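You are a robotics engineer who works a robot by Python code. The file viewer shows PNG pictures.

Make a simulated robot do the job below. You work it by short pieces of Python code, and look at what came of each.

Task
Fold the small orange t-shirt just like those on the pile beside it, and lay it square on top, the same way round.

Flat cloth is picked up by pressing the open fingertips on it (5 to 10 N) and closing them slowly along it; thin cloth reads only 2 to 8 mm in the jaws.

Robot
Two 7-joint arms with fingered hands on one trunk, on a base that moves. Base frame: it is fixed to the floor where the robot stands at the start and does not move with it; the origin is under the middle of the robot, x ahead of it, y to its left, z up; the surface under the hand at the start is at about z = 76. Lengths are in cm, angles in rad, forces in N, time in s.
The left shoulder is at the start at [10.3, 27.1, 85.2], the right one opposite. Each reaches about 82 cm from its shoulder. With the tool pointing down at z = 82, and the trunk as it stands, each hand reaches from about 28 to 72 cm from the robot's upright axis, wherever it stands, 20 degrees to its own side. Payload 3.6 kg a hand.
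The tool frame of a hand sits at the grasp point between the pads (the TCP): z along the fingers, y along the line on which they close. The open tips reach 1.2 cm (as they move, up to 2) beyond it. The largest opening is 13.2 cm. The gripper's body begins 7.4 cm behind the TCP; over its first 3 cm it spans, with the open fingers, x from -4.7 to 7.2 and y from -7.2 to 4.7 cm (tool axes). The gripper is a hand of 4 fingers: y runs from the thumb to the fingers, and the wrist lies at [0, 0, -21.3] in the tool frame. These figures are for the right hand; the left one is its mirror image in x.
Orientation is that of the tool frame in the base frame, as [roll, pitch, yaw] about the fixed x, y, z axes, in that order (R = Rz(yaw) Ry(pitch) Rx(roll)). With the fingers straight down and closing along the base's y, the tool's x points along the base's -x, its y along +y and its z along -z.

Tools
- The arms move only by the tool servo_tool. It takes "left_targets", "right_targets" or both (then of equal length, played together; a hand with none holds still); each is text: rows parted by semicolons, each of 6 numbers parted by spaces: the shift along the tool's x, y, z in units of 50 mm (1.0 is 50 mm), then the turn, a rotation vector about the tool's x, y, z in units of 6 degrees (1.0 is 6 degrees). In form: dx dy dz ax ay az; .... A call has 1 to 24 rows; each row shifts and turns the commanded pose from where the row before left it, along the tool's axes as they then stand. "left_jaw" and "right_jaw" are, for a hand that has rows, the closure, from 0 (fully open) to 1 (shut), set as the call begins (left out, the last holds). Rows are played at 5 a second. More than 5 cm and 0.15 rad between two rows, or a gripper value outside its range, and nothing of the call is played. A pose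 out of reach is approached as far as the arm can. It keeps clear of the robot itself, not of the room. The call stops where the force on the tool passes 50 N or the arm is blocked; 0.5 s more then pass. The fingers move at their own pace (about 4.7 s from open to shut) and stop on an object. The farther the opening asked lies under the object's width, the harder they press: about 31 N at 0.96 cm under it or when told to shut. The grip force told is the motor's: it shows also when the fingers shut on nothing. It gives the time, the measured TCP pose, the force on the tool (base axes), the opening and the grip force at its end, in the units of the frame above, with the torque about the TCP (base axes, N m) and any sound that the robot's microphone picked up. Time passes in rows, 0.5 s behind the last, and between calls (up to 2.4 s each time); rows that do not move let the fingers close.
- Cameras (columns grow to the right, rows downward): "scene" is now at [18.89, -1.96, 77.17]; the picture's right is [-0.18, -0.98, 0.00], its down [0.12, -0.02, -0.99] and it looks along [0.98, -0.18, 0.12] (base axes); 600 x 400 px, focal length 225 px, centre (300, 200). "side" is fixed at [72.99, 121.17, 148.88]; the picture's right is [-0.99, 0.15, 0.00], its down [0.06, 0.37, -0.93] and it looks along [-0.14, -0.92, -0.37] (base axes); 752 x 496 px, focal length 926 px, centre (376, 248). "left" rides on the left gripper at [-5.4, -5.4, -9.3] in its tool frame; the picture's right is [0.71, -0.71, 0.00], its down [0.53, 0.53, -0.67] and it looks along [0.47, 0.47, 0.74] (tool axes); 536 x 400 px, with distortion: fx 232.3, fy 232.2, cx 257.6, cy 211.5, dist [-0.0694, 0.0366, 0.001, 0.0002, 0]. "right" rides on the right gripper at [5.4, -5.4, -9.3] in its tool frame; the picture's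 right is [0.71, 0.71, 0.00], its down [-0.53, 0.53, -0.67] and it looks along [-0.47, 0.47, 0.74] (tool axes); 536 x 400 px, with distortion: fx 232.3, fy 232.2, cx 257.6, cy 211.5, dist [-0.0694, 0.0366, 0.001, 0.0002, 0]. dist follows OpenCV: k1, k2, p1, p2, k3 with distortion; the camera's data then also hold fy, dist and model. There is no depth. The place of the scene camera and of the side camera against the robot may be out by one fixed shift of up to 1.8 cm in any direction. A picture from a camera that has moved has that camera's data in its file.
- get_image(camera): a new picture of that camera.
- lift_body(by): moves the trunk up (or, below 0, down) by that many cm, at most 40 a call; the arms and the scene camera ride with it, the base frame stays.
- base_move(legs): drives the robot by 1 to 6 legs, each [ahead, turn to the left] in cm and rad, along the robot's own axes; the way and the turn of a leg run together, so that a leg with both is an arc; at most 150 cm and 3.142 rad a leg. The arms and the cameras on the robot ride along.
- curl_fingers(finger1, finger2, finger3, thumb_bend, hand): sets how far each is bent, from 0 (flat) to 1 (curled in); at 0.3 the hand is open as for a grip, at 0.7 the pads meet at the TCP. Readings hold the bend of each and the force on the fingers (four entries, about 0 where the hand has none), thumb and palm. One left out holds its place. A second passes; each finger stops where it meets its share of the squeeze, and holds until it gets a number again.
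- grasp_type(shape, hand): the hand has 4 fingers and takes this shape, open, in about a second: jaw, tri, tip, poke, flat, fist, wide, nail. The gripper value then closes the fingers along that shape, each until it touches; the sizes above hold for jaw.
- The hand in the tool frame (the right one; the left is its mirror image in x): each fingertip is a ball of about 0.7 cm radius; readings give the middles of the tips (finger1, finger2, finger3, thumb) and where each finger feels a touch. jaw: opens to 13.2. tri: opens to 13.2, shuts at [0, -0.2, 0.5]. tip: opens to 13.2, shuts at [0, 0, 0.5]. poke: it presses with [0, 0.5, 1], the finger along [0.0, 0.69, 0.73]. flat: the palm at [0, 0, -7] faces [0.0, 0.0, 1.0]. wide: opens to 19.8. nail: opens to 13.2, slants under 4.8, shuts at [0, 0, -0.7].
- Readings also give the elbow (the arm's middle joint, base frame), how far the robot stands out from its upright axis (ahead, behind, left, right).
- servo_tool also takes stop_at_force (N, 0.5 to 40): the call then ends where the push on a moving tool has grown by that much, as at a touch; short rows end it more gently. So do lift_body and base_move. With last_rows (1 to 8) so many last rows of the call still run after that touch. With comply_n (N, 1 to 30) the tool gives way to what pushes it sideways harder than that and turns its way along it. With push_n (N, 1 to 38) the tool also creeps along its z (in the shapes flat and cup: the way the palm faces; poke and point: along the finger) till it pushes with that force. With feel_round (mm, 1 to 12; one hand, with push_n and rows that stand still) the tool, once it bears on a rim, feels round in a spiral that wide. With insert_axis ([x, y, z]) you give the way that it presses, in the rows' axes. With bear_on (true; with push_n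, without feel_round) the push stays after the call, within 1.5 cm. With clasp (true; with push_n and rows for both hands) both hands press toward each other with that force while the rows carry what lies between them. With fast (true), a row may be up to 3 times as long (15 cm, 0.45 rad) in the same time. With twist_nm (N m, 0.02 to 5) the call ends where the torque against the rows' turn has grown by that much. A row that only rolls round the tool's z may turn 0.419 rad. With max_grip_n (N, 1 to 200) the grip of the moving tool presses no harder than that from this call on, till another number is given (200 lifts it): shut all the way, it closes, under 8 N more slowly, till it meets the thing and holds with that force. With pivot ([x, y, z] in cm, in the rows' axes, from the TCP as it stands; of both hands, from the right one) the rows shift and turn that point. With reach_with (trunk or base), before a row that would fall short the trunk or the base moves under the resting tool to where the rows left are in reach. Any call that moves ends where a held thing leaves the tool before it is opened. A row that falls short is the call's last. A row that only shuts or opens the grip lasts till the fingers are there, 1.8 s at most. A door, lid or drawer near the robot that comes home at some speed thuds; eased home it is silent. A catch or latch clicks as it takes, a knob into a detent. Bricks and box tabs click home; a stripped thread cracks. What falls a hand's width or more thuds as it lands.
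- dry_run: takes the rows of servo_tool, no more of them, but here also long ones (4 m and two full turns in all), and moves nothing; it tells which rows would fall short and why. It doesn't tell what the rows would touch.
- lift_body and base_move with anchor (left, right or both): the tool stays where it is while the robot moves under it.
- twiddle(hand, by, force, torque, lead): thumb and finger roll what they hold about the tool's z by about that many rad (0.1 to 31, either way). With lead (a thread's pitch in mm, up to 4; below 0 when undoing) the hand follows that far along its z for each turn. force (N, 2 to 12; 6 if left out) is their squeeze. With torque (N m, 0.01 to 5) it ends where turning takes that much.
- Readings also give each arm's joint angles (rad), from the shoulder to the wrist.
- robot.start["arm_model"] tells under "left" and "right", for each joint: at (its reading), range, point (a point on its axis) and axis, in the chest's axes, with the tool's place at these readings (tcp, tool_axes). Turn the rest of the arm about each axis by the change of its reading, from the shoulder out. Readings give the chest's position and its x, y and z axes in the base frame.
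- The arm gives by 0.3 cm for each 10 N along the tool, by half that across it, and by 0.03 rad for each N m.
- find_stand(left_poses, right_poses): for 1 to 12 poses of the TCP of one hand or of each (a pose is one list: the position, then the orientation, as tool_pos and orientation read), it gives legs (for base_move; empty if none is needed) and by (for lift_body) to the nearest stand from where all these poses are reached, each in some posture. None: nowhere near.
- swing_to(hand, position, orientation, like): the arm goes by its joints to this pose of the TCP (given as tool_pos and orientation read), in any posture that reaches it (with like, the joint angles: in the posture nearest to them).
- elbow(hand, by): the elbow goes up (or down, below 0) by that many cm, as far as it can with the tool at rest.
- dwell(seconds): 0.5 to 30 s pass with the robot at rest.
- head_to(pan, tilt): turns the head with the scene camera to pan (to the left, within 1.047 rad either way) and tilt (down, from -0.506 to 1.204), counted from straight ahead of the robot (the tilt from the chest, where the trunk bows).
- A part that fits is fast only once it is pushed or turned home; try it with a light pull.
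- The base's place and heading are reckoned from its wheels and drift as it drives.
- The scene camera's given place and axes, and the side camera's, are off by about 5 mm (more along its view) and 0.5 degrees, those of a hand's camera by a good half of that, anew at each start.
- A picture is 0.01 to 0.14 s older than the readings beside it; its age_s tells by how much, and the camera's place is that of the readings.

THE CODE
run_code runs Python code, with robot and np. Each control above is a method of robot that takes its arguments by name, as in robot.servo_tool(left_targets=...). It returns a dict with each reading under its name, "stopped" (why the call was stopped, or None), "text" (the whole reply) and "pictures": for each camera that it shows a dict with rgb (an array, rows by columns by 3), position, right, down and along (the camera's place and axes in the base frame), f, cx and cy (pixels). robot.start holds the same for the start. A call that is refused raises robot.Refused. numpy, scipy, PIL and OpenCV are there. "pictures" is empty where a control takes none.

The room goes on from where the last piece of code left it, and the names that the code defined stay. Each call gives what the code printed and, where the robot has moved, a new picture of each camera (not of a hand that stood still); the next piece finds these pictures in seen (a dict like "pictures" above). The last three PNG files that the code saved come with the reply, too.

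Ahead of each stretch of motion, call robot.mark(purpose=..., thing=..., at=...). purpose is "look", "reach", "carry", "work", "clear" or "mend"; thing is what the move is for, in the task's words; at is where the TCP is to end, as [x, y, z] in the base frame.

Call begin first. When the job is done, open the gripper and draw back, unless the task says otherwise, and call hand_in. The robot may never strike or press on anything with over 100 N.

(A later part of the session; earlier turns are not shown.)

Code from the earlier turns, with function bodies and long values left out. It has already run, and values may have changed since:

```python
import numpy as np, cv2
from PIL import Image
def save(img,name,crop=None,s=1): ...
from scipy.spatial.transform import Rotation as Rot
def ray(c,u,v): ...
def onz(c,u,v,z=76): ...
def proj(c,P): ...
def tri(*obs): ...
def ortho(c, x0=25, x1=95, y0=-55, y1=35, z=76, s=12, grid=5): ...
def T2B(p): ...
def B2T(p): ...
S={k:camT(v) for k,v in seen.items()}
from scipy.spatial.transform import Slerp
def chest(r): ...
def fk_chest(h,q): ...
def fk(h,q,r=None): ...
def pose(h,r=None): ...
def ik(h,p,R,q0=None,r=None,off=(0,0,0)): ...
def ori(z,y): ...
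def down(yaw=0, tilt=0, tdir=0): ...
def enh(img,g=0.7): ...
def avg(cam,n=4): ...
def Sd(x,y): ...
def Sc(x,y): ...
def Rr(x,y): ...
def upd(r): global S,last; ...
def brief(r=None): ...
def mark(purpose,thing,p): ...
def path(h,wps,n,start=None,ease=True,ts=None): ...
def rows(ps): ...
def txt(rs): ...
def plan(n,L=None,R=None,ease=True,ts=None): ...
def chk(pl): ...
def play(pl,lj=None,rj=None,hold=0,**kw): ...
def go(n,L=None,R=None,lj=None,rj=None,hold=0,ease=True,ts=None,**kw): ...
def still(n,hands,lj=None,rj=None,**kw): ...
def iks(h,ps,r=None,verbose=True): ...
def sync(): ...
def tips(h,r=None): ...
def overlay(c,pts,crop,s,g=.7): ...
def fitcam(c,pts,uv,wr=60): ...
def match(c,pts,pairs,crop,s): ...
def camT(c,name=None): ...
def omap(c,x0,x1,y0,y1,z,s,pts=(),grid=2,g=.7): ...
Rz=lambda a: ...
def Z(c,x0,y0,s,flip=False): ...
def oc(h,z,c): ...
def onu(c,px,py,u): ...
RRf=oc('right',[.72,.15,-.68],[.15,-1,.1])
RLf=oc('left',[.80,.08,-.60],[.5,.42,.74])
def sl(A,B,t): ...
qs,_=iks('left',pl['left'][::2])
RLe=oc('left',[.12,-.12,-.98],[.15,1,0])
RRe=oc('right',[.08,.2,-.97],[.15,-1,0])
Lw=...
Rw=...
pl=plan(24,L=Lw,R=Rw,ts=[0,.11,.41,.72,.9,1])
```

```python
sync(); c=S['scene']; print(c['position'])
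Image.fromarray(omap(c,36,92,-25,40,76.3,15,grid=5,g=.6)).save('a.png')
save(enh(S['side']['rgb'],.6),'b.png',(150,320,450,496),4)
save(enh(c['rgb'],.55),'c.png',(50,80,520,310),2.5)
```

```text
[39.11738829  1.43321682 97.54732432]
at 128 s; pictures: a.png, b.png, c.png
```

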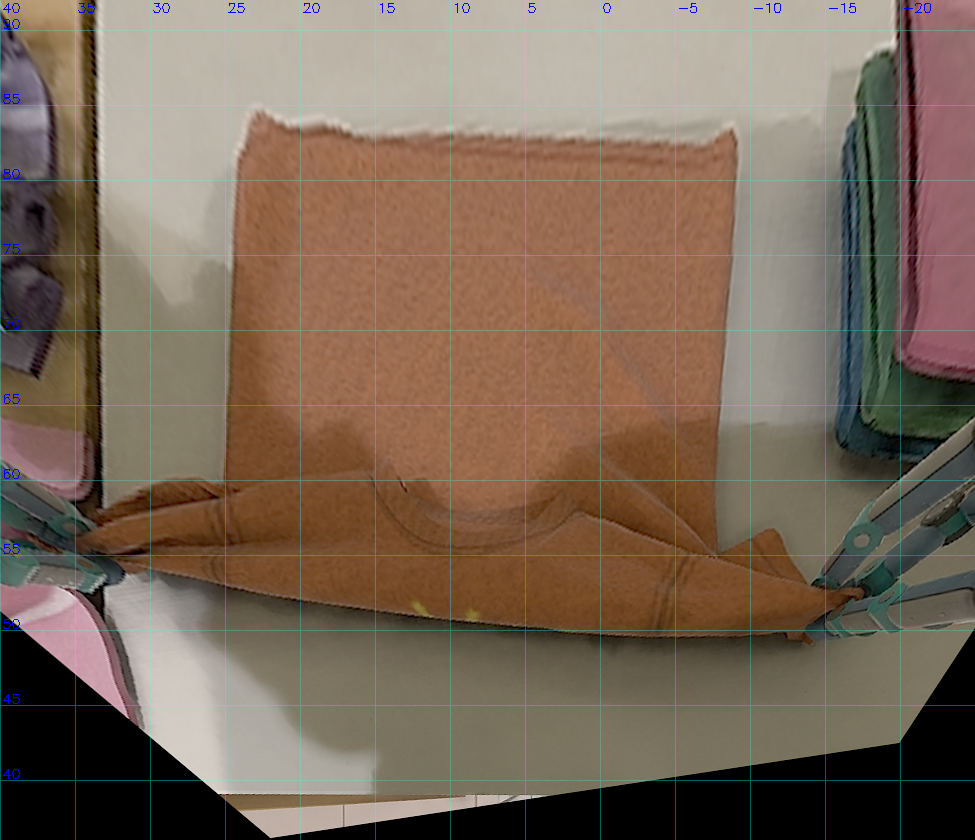

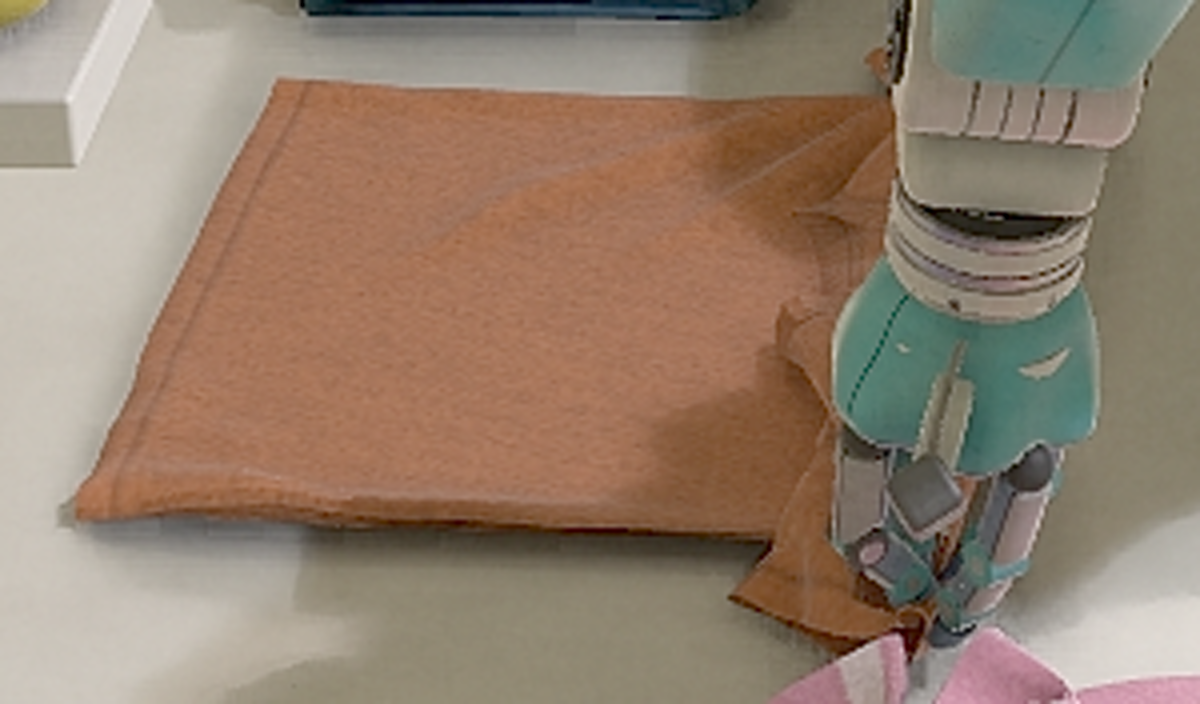

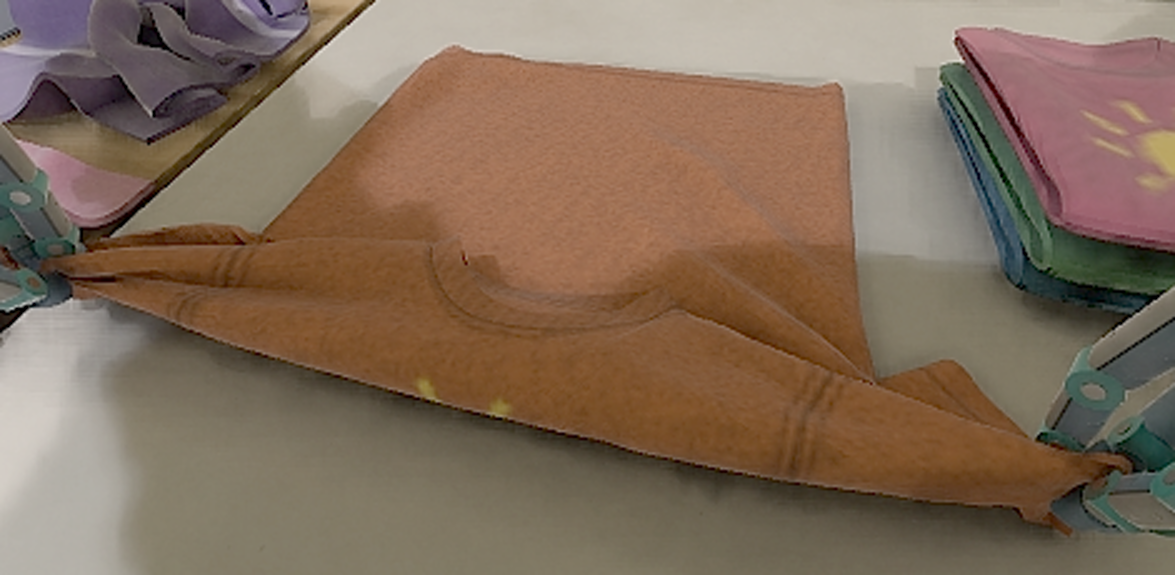

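```python
mark('clear','orange t-shirt',[50,-12,88])
r=go(5,L=[([53.3,30.4,79.0],None)],R=[([49.9,-13.4,79.0],None)],lj=0.68,rj=0.68)
r=go(8,L=[([52.3,30.4,83],None),([54,27,89],None)],R=[([48.9,-13.4,83],None),([52,-11,89],None)])
```

```text
t=130.2 stopped=None
 left p=[53.28 30.48 79.03] z=[ 0.12 -0.12 -0.99] y=[-0.81 -0.59 -0.02] F=[ 0.4  0.3 -0.4] open=4.25 grip=0.1 ff=[0.1, 0.1, 0.0, 0.0, 0.0, 0.0]
 right p=[ 49.94 -13.39  78.98] z=[ 0.08  0.19 -0.98] y=[-0.81  0.58  0.05] F=[ 0.8 -0.3 -0.4] open=4.27 grip=0.1 ff=[0.0, 0.1, 0.0, 0.0, 0.1, 0.1]
t=132.4 stopped=None
 left p=[53.98 26.9  88.99] z=[ 0.12 -0.12 -0.99] y=[-0.81 -0.59 -0.03] F=[-0.2  0.2  0. ] open=4.22 grip=0.1 ff=[0.0, 0.0, 0.0, 0.0, 0.0, 0.1]
 right p=[ 51.91 -11.02  88.95] z=[ 0.08  0.2  -0.98] y=[-0.82  0.58  0.05] F=[ 0.3 -0.1 -0.4] open=4.27 grip=0.1 ff=[0.0, 0.0, 0.0, 0.1, 0.0, 0.0]
at 132 s; pictures: scene, right, left, side
```

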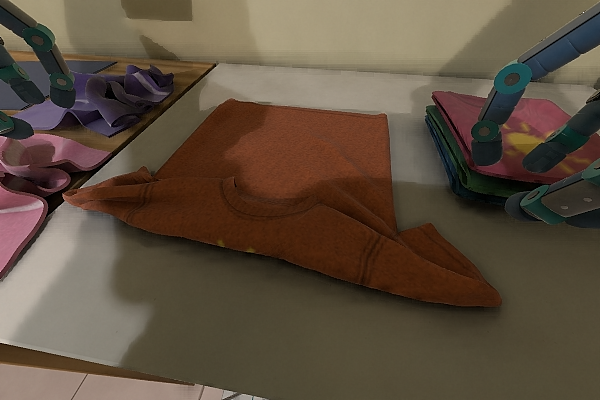

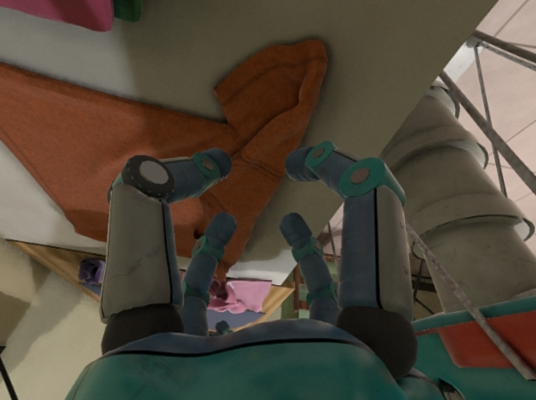

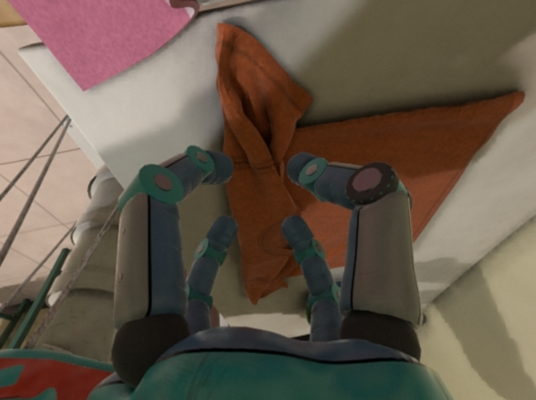

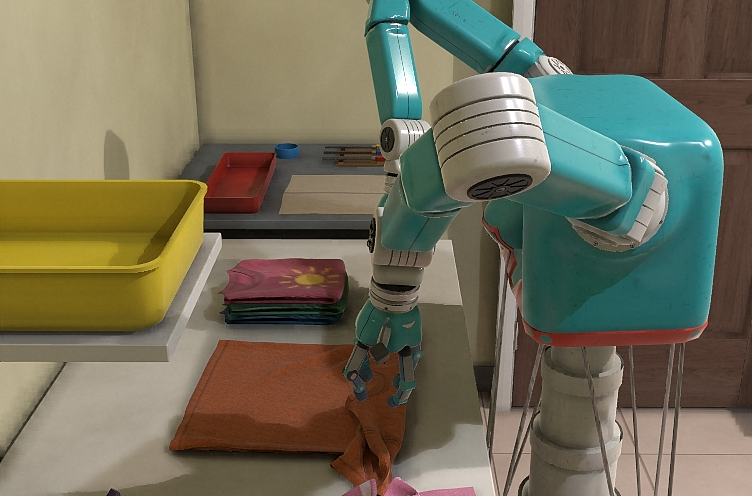

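```python
sync(); c=S['scene']
Image.fromarray(np.vstack([omap(c,42,68,-20,38,77,18,grid=5,g=.55),omap(S['left'],42,68,-20,38,77,18,grid=5,g=.55),omap(S['right'],42,68,-20,38,77,18,grid=5,g=.55)])).save('a.png')
save(enh(S['side']['rgb'],.6),'b.png',(300,330,440,496),6)
save(enh(c['rgb'],.55),'c.png',(50,130,520,320),2.5)
```

```text
at 132 s; pictures: a.png, b.png, c.png
```

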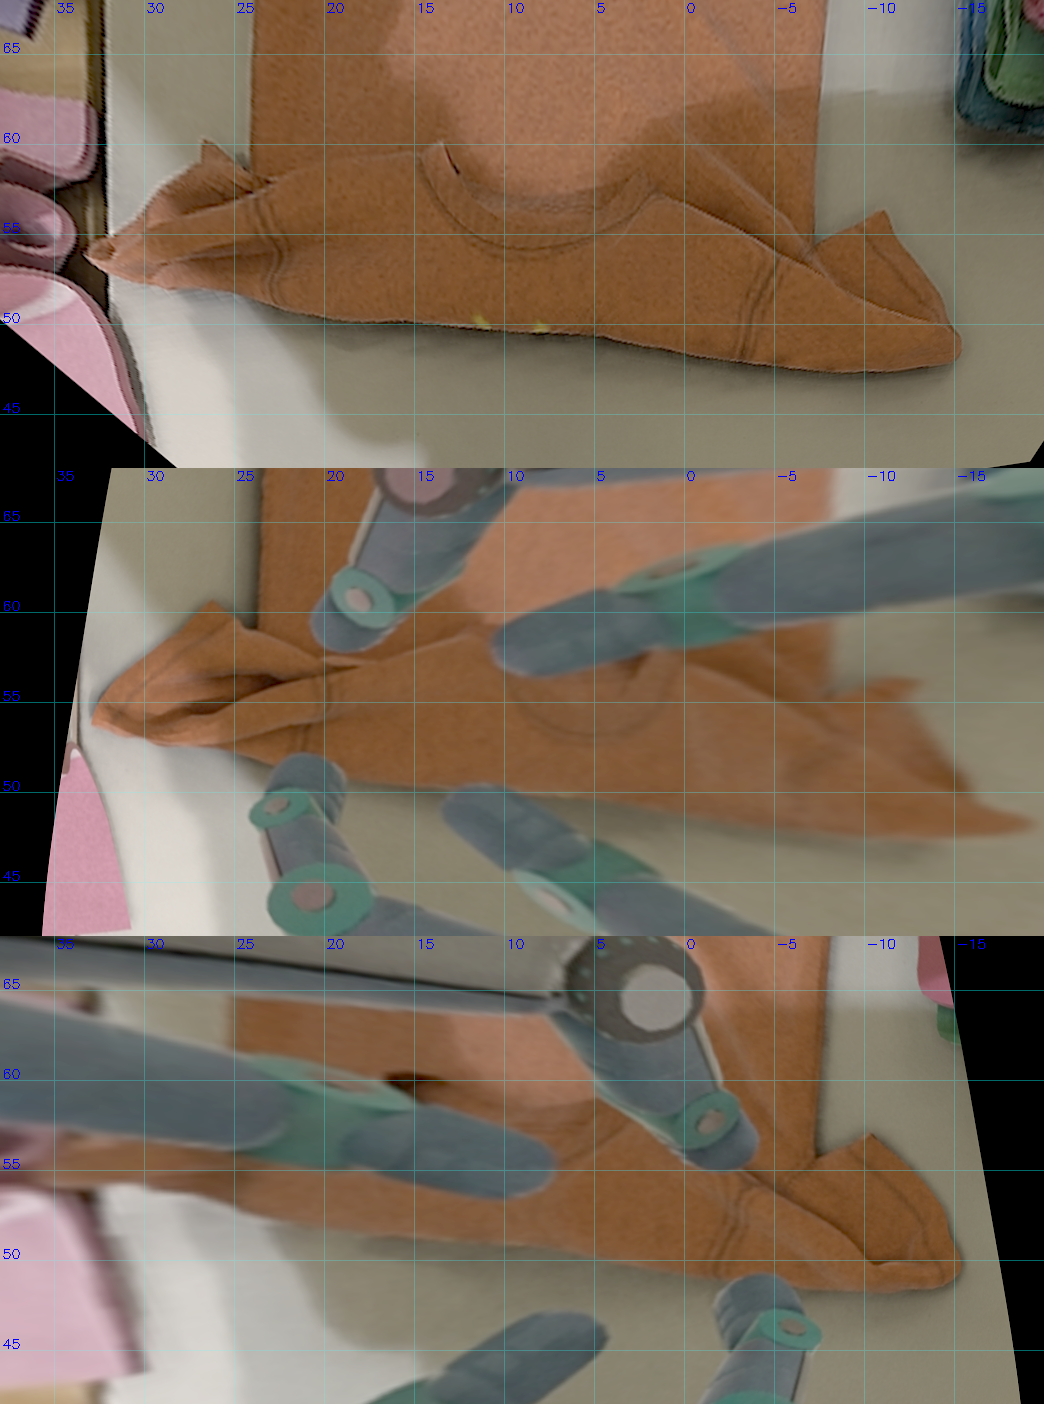

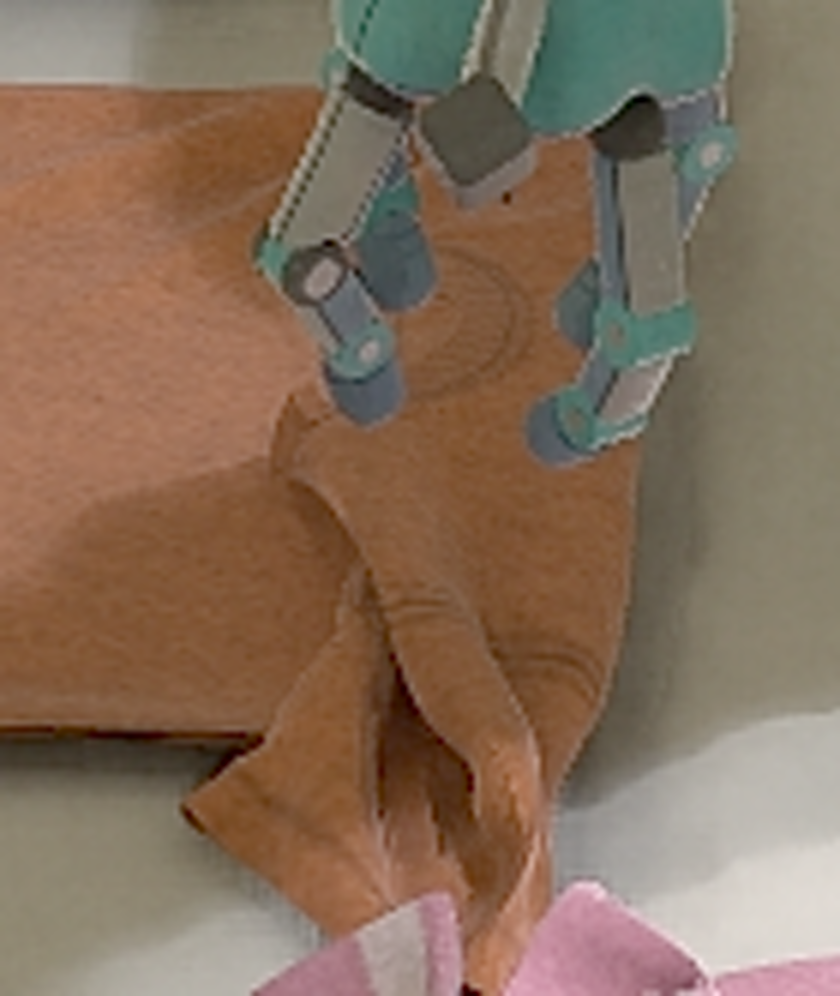

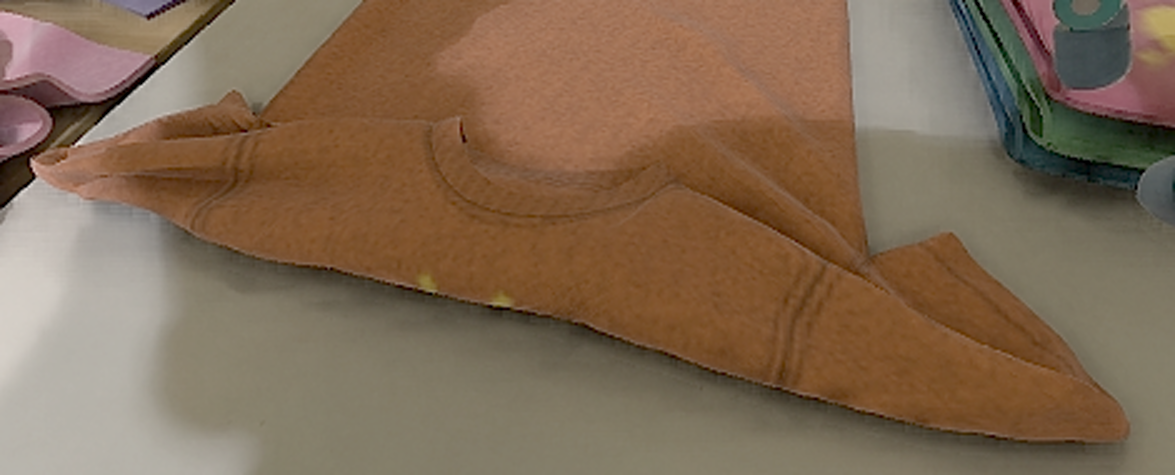

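```python
sc=Z(S['scene'],50,130,2.5); sd=Z(S['side'],300,330,6)
def fromo(c,u,v,z=77): 
    a=proj(c,[u,v,z])[0]; return (c,a[0],a[1])
print('L junction',tri(sc(430,125),sd(275,470)))
print('L armhole',tri(sc(245,137),sd(385,605)),tri(fromo(S['left'],56.7,20),sd(385,605)),tri(fromo(S['left'],56.7,20),sc(245,137)))
print('R armhole',tri(sc(820,263),fromo(S['right'],54.7,-3.5)))
print('R cuff corner',tri(sc(952,233),fromo(S['right'],57,-10.4)))
print('L cuff corner',tri(sc(234,92),fromo(S['left'],60.6,26.3)),tri(sd(185,808),fromo(S['left'],60.6,26.3)))
print('neck centre',tri(sc(545,215),sd(528,315)),tri(fromo(S['left'],53.1,5),sd(528,315)))
print('R junction',tri(sc(680,185),fromo(S['left'],57.2,0.3)))
```

```text
L junction (array([58.84, 14.43, 77.54]), [0.06, 0.06])
L armhole (array([55.83, 22.19, 78.54]), [0.21, 0.21]) (array([56.32, 20.65, 77.76]), [0.28, 0.28]) (array([55.94, 21.8 , 78.89]), [0.57, 0.57])
R armhole (array([54.01, -4.66, 77.69]), [0.72, 0.72])
R cuff corner (array([ 56.53, -10.85,  77.32]), [0.44, 0.44])
L cuff corner (array([60.33, 26.48, 77.09]), [0.25, 0.25]) (array([60.76, 25.81, 75.74]), [0.23, 0.23])
neck centre (array([53.03,  7.08, 78.03]), [0.5, 0.5]) (array([52.75, -1.56, 72.68]), [0.14, 0.14])
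R junction (array([57.01,  1.26, 77.44]), [0.15, 0.15])
at 132 s; pictures: none, as the robot has not moved
```

```python
def lean(h,tilt,hd,cam):
    t=np.radians(tilt);a=np.radians(hd);c=np.radians(cam)
    return oc(h,[np.sin(t)*np.cos(a),np.sin(t)*np.sin(a),-np.cos(t)],[np.cos(c),np.sin(c),0])
RLa=lean('left',33,195,105); RRa=lean('right',33,158,-112)
mark('reach','shoulders of the orange t-shirt',[56.6,-1.8,80.4])
pl=plan(12,L=[([58.5,21,85],sl(pose('left')[1],RLa,.8)),([58.6,19.8,80.6],RLa)],R=[([56.3,-3.5,85],sl(pose('right')[1],RRa,.8)),([56.8,-2.6,80.6],RRa)]); chk(pl)
r=play(pl,lj=0.64,rj=0.64)
print(tips('left').round(2),tips('right').round(2))
```

```text
left n 12 max step cm 1.75 rad 0.084
right n 12 max step cm 1.74 rad 0.089
every row is in reach
left fingertips at the last pose, as now bent (base frame): [[58.9, 12.0, 81.2], [59.3, 8.1, 81.2], [62.6, 8.4, 79.1], [62.2, 12.3, 79.1]]
right fingertips at the last pose, as now bent (base frame): [[53.0, -12.3, 81.3], [55.0, -8.9, 81.3], [57.9, -10.7, 79.1], [55.8, -14.0, 79.1]]
t=135.3 stopped=None
 left p=[58.61 19.75 80.57] z=[-0.52 -0.14 -0.84] y=[-0.39 -0.83  0.39] F=[-0.   0.2  0. ] open=4.68 grip=0.0 ff=[0.0, 0.0, 0.1, 0.0, 0.1, 0.0]
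 right p=[56.82 -2.66 80.66] z=[-0.51  0.2  -0.84] y=[-0.29  0.88  0.38] F=[ 0.5 -0.1 -0.3] open=4.80 grip=0.1 ff=[0.0, 0.0, 0.0, 0.1, 0.0, 0.0]
[[56.11 21.29 81.28]
 [57.11 17.18 81.32]
 [60.69 18.03 78.95]
 [59.47 22.15 78.96]] [[54.06 -3.84 81.5 ]
 [55.7   0.13 81.45]
 [59.04 -1.23 79.05]
 [57.47 -5.3  79.12]]
at 135 s; pictures: scene, right, left, side
```

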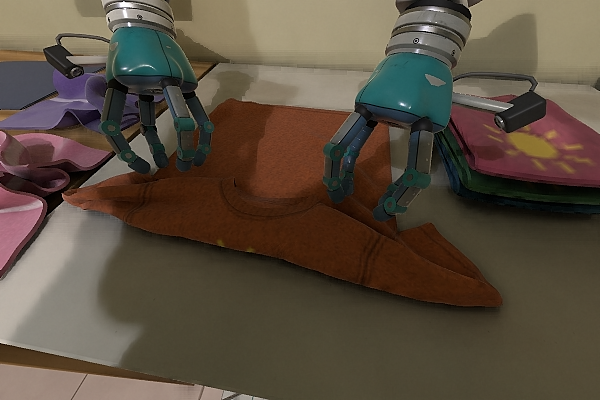

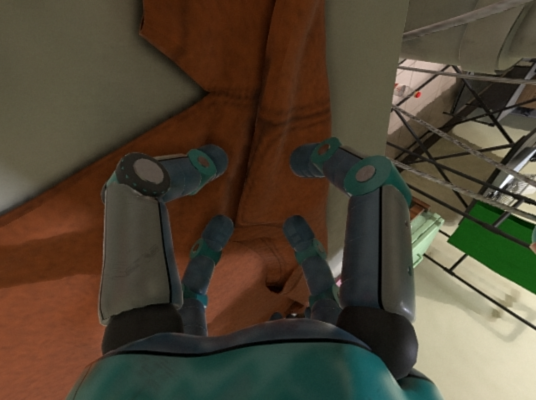

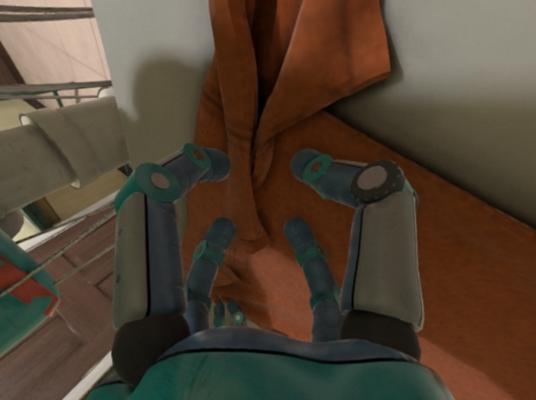

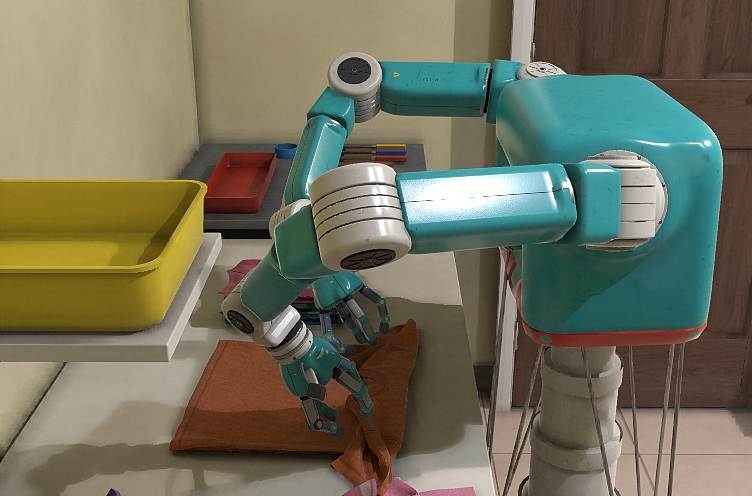

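```python
r=go(8,L=[([58.6,19.8,78.4],None)],ease=False,stop_at_force=1.5)
print(tips('left').round(2))
r=go(8,R=[([56.8,-2.6,78.4],None)],ease=False,stop_at_force=1.5)
print(tips('right').round(2))
for h in ('left','right'): S[h]=avg(h,2)
save(enh(S['left']['rgb'],.5),'a.png',(150,20,400,300),4)
save(enh(S['right']['rgb'],.5),'b.png',(130,20,380,300),4)
```

```text
t=137.8 stopped=stopped in row 8 (left hand): the force on the tool changed by as much as was asked; the commanded pose now lies on the row's line, as far along as the tool got
 left p=[58.6  19.82 78.5 ] z=[-0.52 -0.14 -0.84] y=[-0.39 -0.83  0.39] F=[-0.2  0.3  1.5] open=4.75 grip=0.0 ff=[0.0, 0.0, 0.0, 0.0, 0.0, 0.1]
 right p=[56.84 -2.66 80.66] z=[-0.51  0.2  -0.84] y=[-0.29  0.88  0.38] F=[ 0.5 -0.2 -0.3] open=4.80 grip=0.0 ff=[0.0, 0.0, 0.1, 0.0, 0.0, 0.0]
[[56.1  21.36 79.22]
 [57.1  17.25 79.25]
 [60.67 18.1  76.88]
 [59.46 22.22 76.89]]
t=139.9 stopped=stopped in row 8 (right hand): the force on the tool changed by as much as was asked; the commanded pose now lies on the row's line, as far along as the tool got
 left p=[58.57 19.79 78.55] z=[-0.52 -0.14 -0.84] y=[-0.39 -0.83  0.39] F=[-0.2  0.1  1.3] open=4.78 grip=0.0 ff=[0.0, 0.0, 0.1, 0.0, 0.1, 0.1]
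 right p=[56.78 -2.63 78.92] z=[-0.5   0.2  -0.84] y=[-0.29  0.88  0.38] F=[ 0.6 -0.   0.4] open=4.78 grip=0.0 ff=[0.0, 0.0, 0.0, 0.0, 0.1, 0.1]
[[54.02 -3.81 79.75]
 [55.65  0.17 79.71]
 [59.01 -1.25 77.37]
 [57.4  -5.17 77.41]]
at 140 s; pictures: scene, right, left, side, a.png, b.png
```

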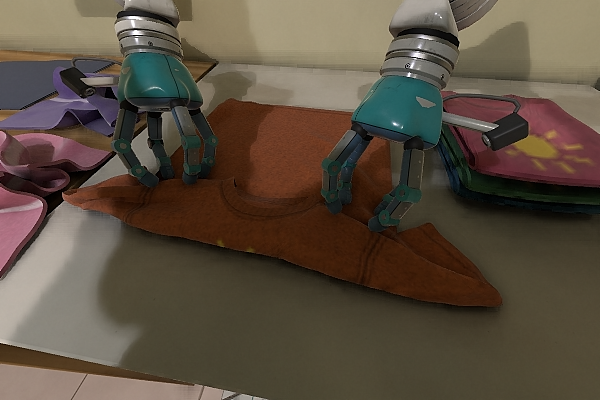

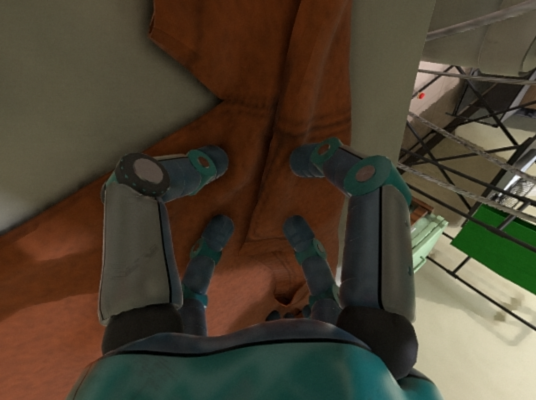

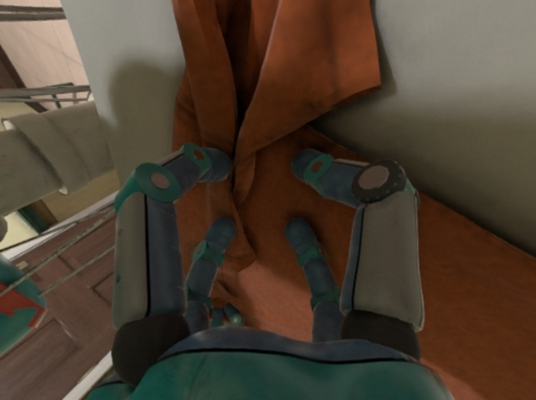

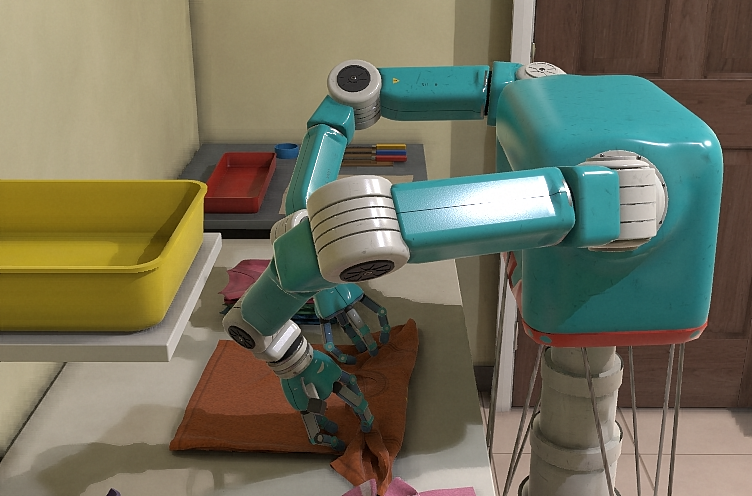

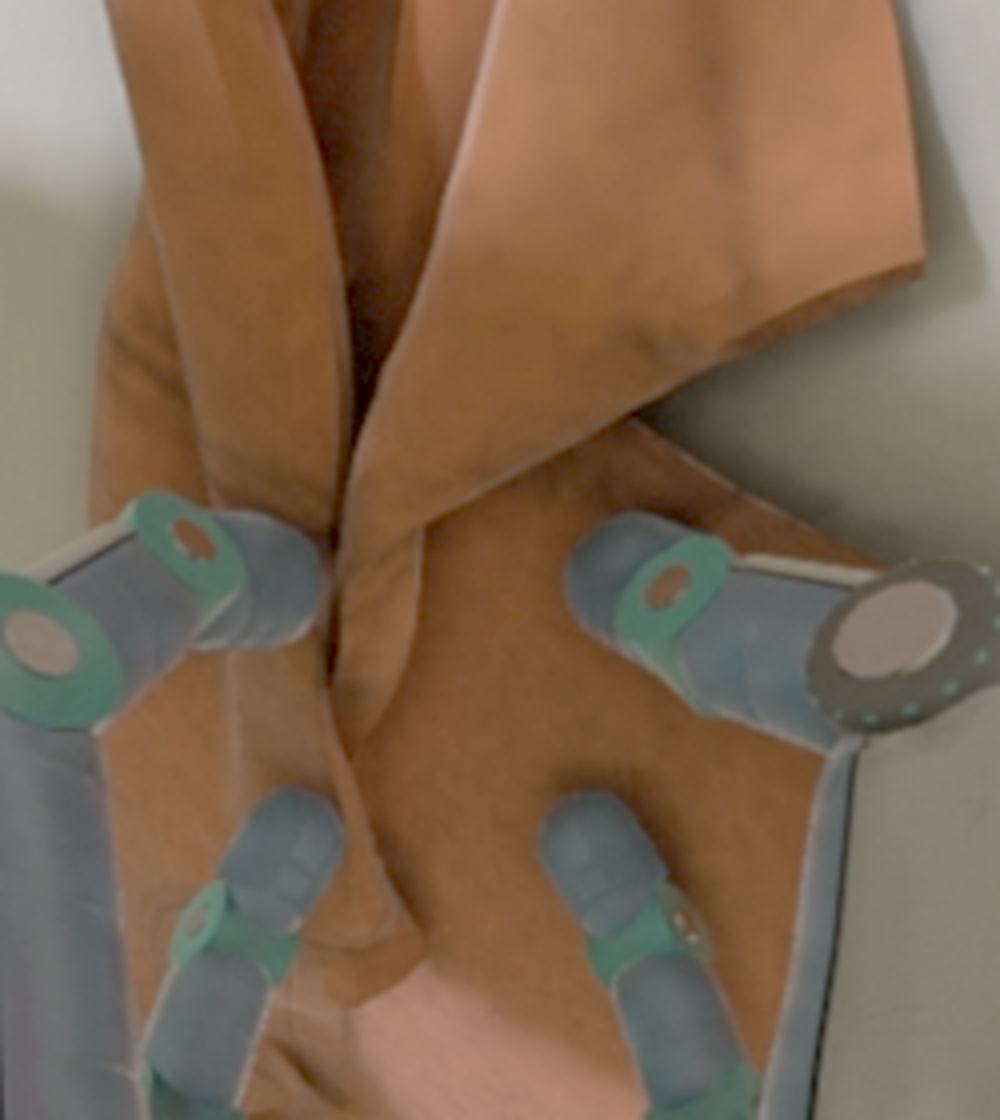

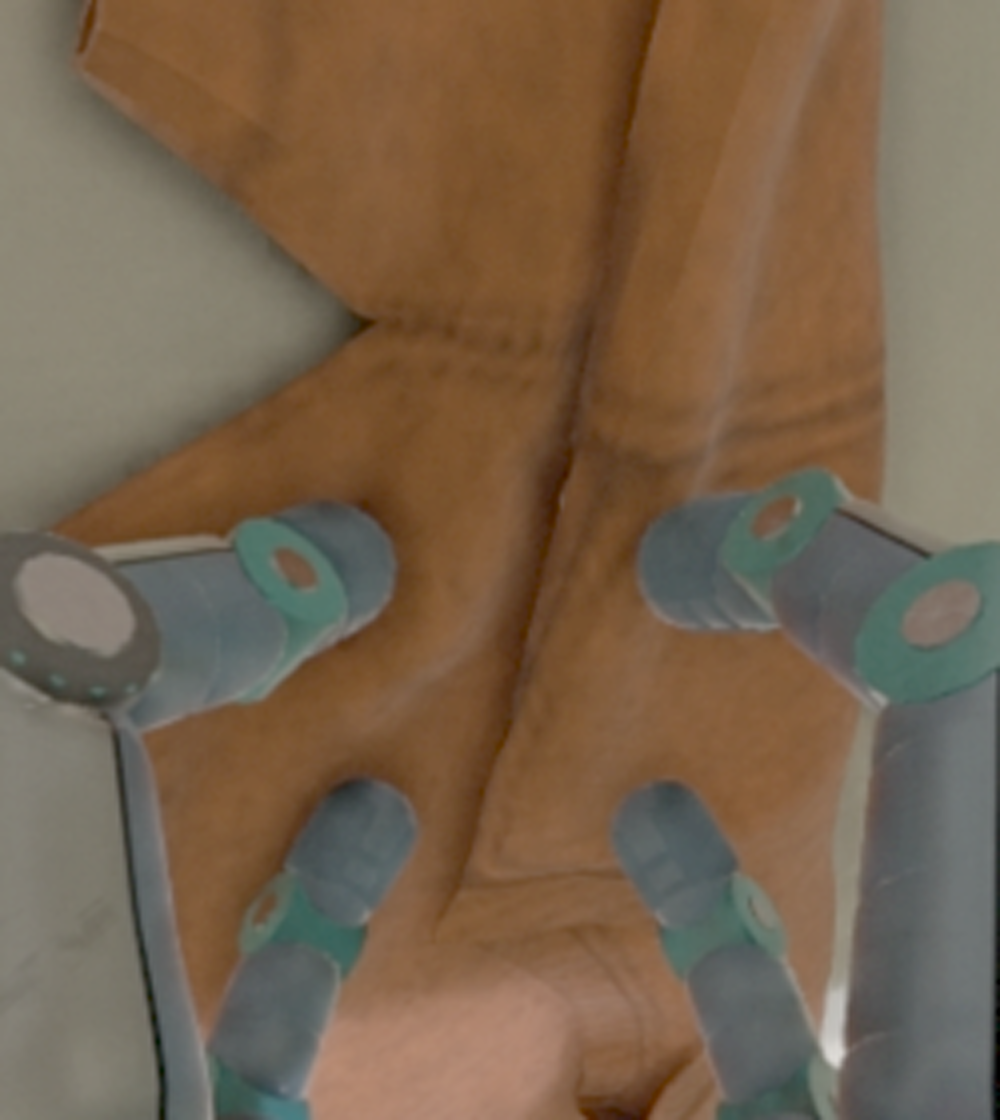

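```python
mark('work','pinch the shoulders of the orange t-shirt',[54.2,-1.6,79.4])
r=go(6,L=[([58.4,19.2,79.05],None),([56.1,17.6,79.05],None)],R=[([56.5,-2.5,79.4],None),([54.1,-1.5,79.4],None)])
r=still(9,('left','right'),lj=1,rj=1,max_grip_n=20)
print(r['left_fingertips'],r['right_fingertips'])
```

```text
t=142.1 stopped=None
 left p=[56.16 17.65 79.04] z=[-0.52 -0.14 -0.84] y=[-0.39 -0.83  0.39] F=[-0.2  0.3 -0.1] open=4.68 grip=0.0 ff=[0.1, 0.0, 0.1, 0.0, 0.0, 0.1]
 right p=[54.19 -1.49 79.33] z=[-0.5   0.2  -0.84] y=[-0.29  0.88  0.38] F=[ 0.6  0.2 -0.3] open=4.85 grip=0.0 ff=[0.0, 0.0, 0.1, 0.0, 0.0, 0.0]
t=149.2 stopped=None
 left p=[56.12 17.64 79.01] z=[-0.52 -0.14 -0.84] y=[-0.39 -0.83  0.39] F=[-0.2  0.1  0.1] open=0.00 grip=20.4 ff=[0.0, 0.1, 0.0, 0.0, 0.1, 0.0]
 right p=[54.19 -1.49 79.33] z=[-0.5   0.2  -0.84] y=[-0.29  0.88  0.38] F=[ 0.6  0.2 -0.4] open=0.00 grip=19.7 ff=[0.1, 0.1, 0.0, 0.0, 0.0, 0.0]
[[-0.67, 0.07, 0.77], [-0.05, 0.53, 0.82], [1.0, -0.01, 0.88], [0.02, -0.79, 0.61]] [[0.46, -0.01, 0.93], [0.01, 0.55, 1.05], [-0.47, -0.03, 0.89], [0.02, -0.52, 0.7]]
at 149 s; pictures: scene, right, left, side
```

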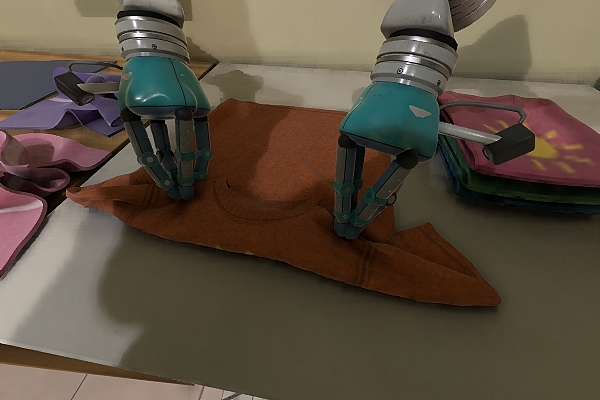

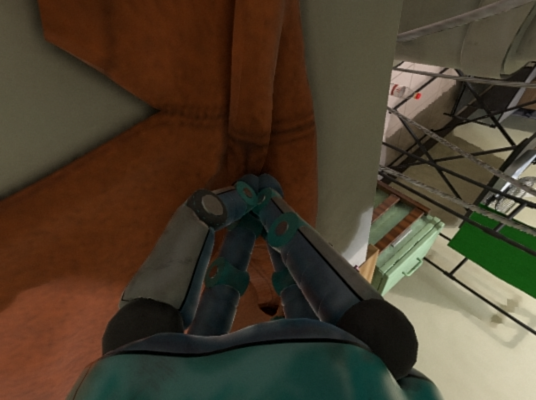

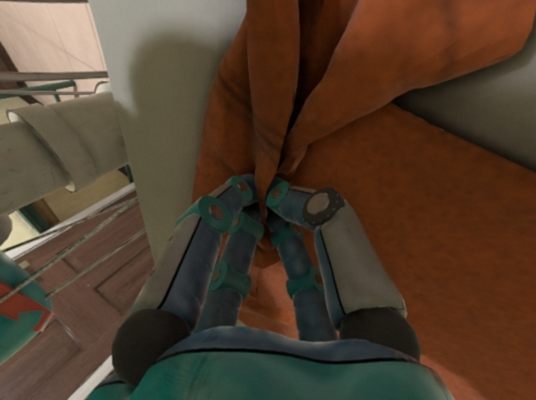

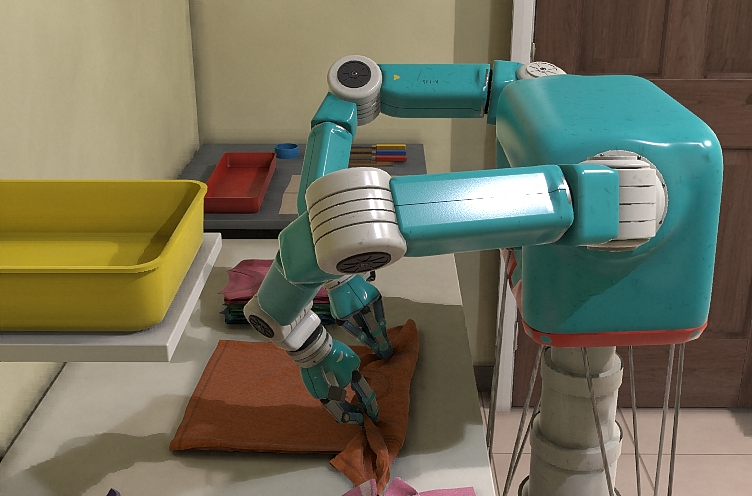

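```python
RLb=lean('left',10,185,95); RRb=lean('right',10,175,-90)
mark('work','turn the top of the orange t-shirt out flat',[42.2,-0.8,79])
pl=plan(8,L=[([54,17.8,82],sl(RLa,RLb,.25)),([49.5,18,83.3],sl(RLa,RLb,.55))],R=[([52,-1.3,82],sl(RRa,RRb,.25)),([48,-1,83.3],sl(RRa,RRb,.55))]); chk(pl)
r=play(pl)
```

```text
left n 8 max step cm 1.21 rad 0.037
right n 8 max step cm 1.13 rad 0.047
every row is in reach
left fingertips at the last pose, as now bent (base frame): [[51.0, 10.4, 82.7], [51.1, 9.5, 82.6], [52.1, 9.2, 82.2], [52.1, 10.5, 82.5]]
right fingertips at the last pose, as now bent (base frame): [[46.5, -8.7, 82.6], [46.6, -7.9, 82.6], [47.3, -8.2, 82.4], [47.1, -8.9, 82.6]]
t=151.7 stopped=None
 left p=[49.55 17.97 83.34] z=[-0.34 -0.07 -0.94] y=[-0.54 -0.8   0.25] F=[ 0.   0.4 -0.7] open=0.00 grip=20.0 ff=[0.0, 0.0, 0.0, 0.0, 0.1, 0.0]
 right p=[47.97 -1.   83.35] z=[-0.34  0.09 -0.94] y=[-0.53  0.81  0.27] F=[ 0.8  0.2 -0.3] open=0.00 grip=3.2 ff=[0.0, 0.0, 0.0, 0.0, 0.0, 0.0]
at 152 s; pictures: scene, right, left, side
```

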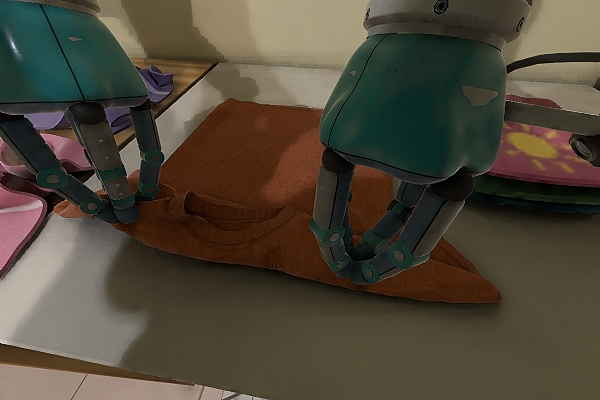

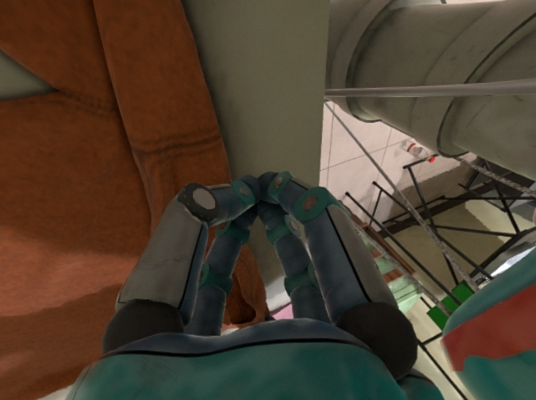

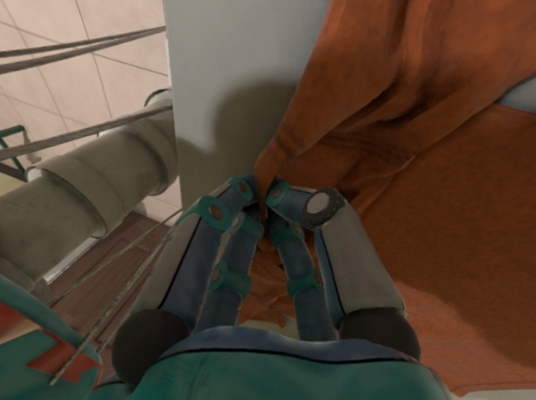

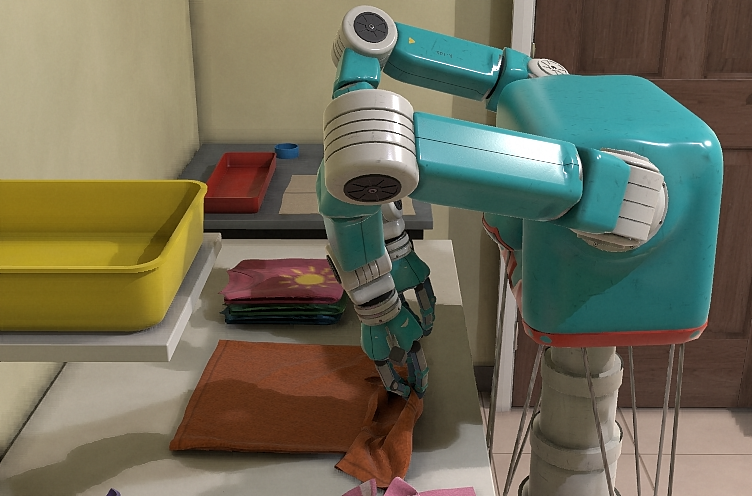

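```python
mark('work','turn the top of the orange t-shirt out flat',[43.2,18.6,79.3])
pl=plan(9,L=[([45.5,18.4,82],sl(RLa,RLb,.85)),([43.2,18.6,79.3],RLb)],R=[([53,-2,85],sl(RRa,RRb,.3)),([56,-3,84],RRa)]); chk(pl)
r=play(pl,rj=0.6)
```

```text
left n 9 max step cm 1.03 rad 0.032
right n 9 max step cm 1.36 rad 0.044
every row is in reach
left fingertips at the last pose, as now bent (base frame): [[45.0, 12.1, 78.5], [45.1, 11.2, 78.4], [46.1, 10.8, 78.3], [46.1, 12.1, 78.6]]
right fingertips at the last pose, as now bent (base frame): [[53.8, -11.8, 83.7], [54.3, -11.0, 83.7], [55.1, -11.4, 83.2], [54.6, -12.2, 83.3]]
t=154.8 stopped=None
 left p=[43.17 18.68 79.26] z=[-0.17 -0.01 -0.98] y=[-0.63 -0.77  0.12] F=[ 0.   0.  -0.2] open=0.00 grip=20.4 ff=[0.0, 0.0, 0.0, 0.0, 0.1, 0.0]
 right p=[55.95 -2.97 84.04] z=[-0.5   0.21 -0.84] y=[-0.29  0.88  0.39] F=[ 0.7 -0.1 -0.4] open=5.30 grip=0.1 ff=[0.0, 0.0, 0.0, 0.0, 0.0, 0.1]
at 155 s; pictures: scene, right, left, side
```

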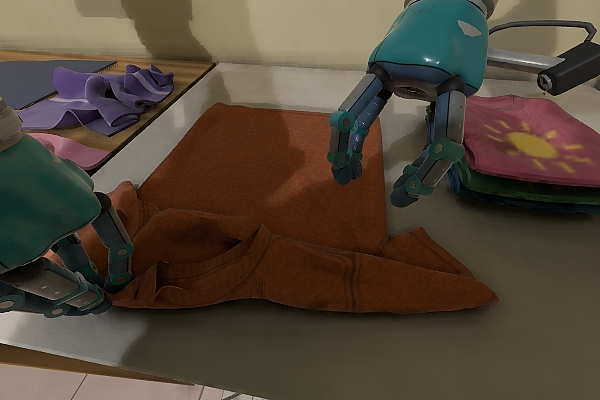

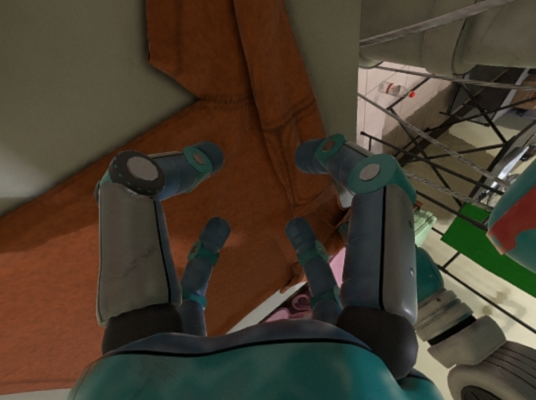

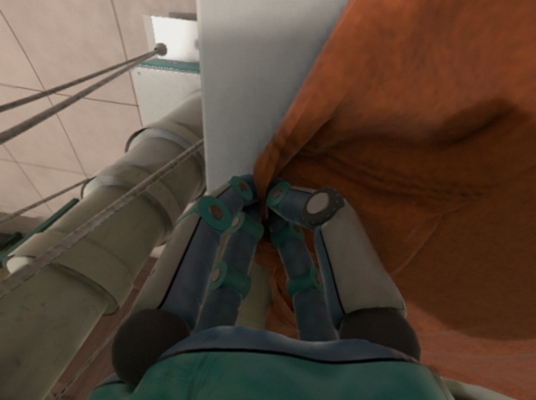

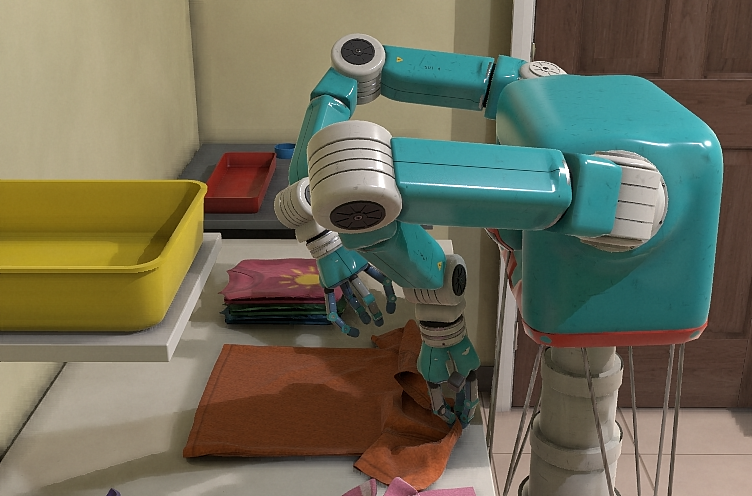

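```python
sync(); c=S['scene']
Image.fromarray(np.vstack([omap(c,36,64,-20,38,77,18,grid=5,g=.55),omap(S['right'],36,64,-20,38,77,18,grid=5,g=.55)])).save('a.png')
save(enh(S['side']['rgb'],.6),'b.png',(340,300,490,496),5)
save(enh(c['rgb'],.5),'c.png',(70,170,520,330),2.5)
```

```text
at 155 s; pictures: a.png, b.png, c.png
```

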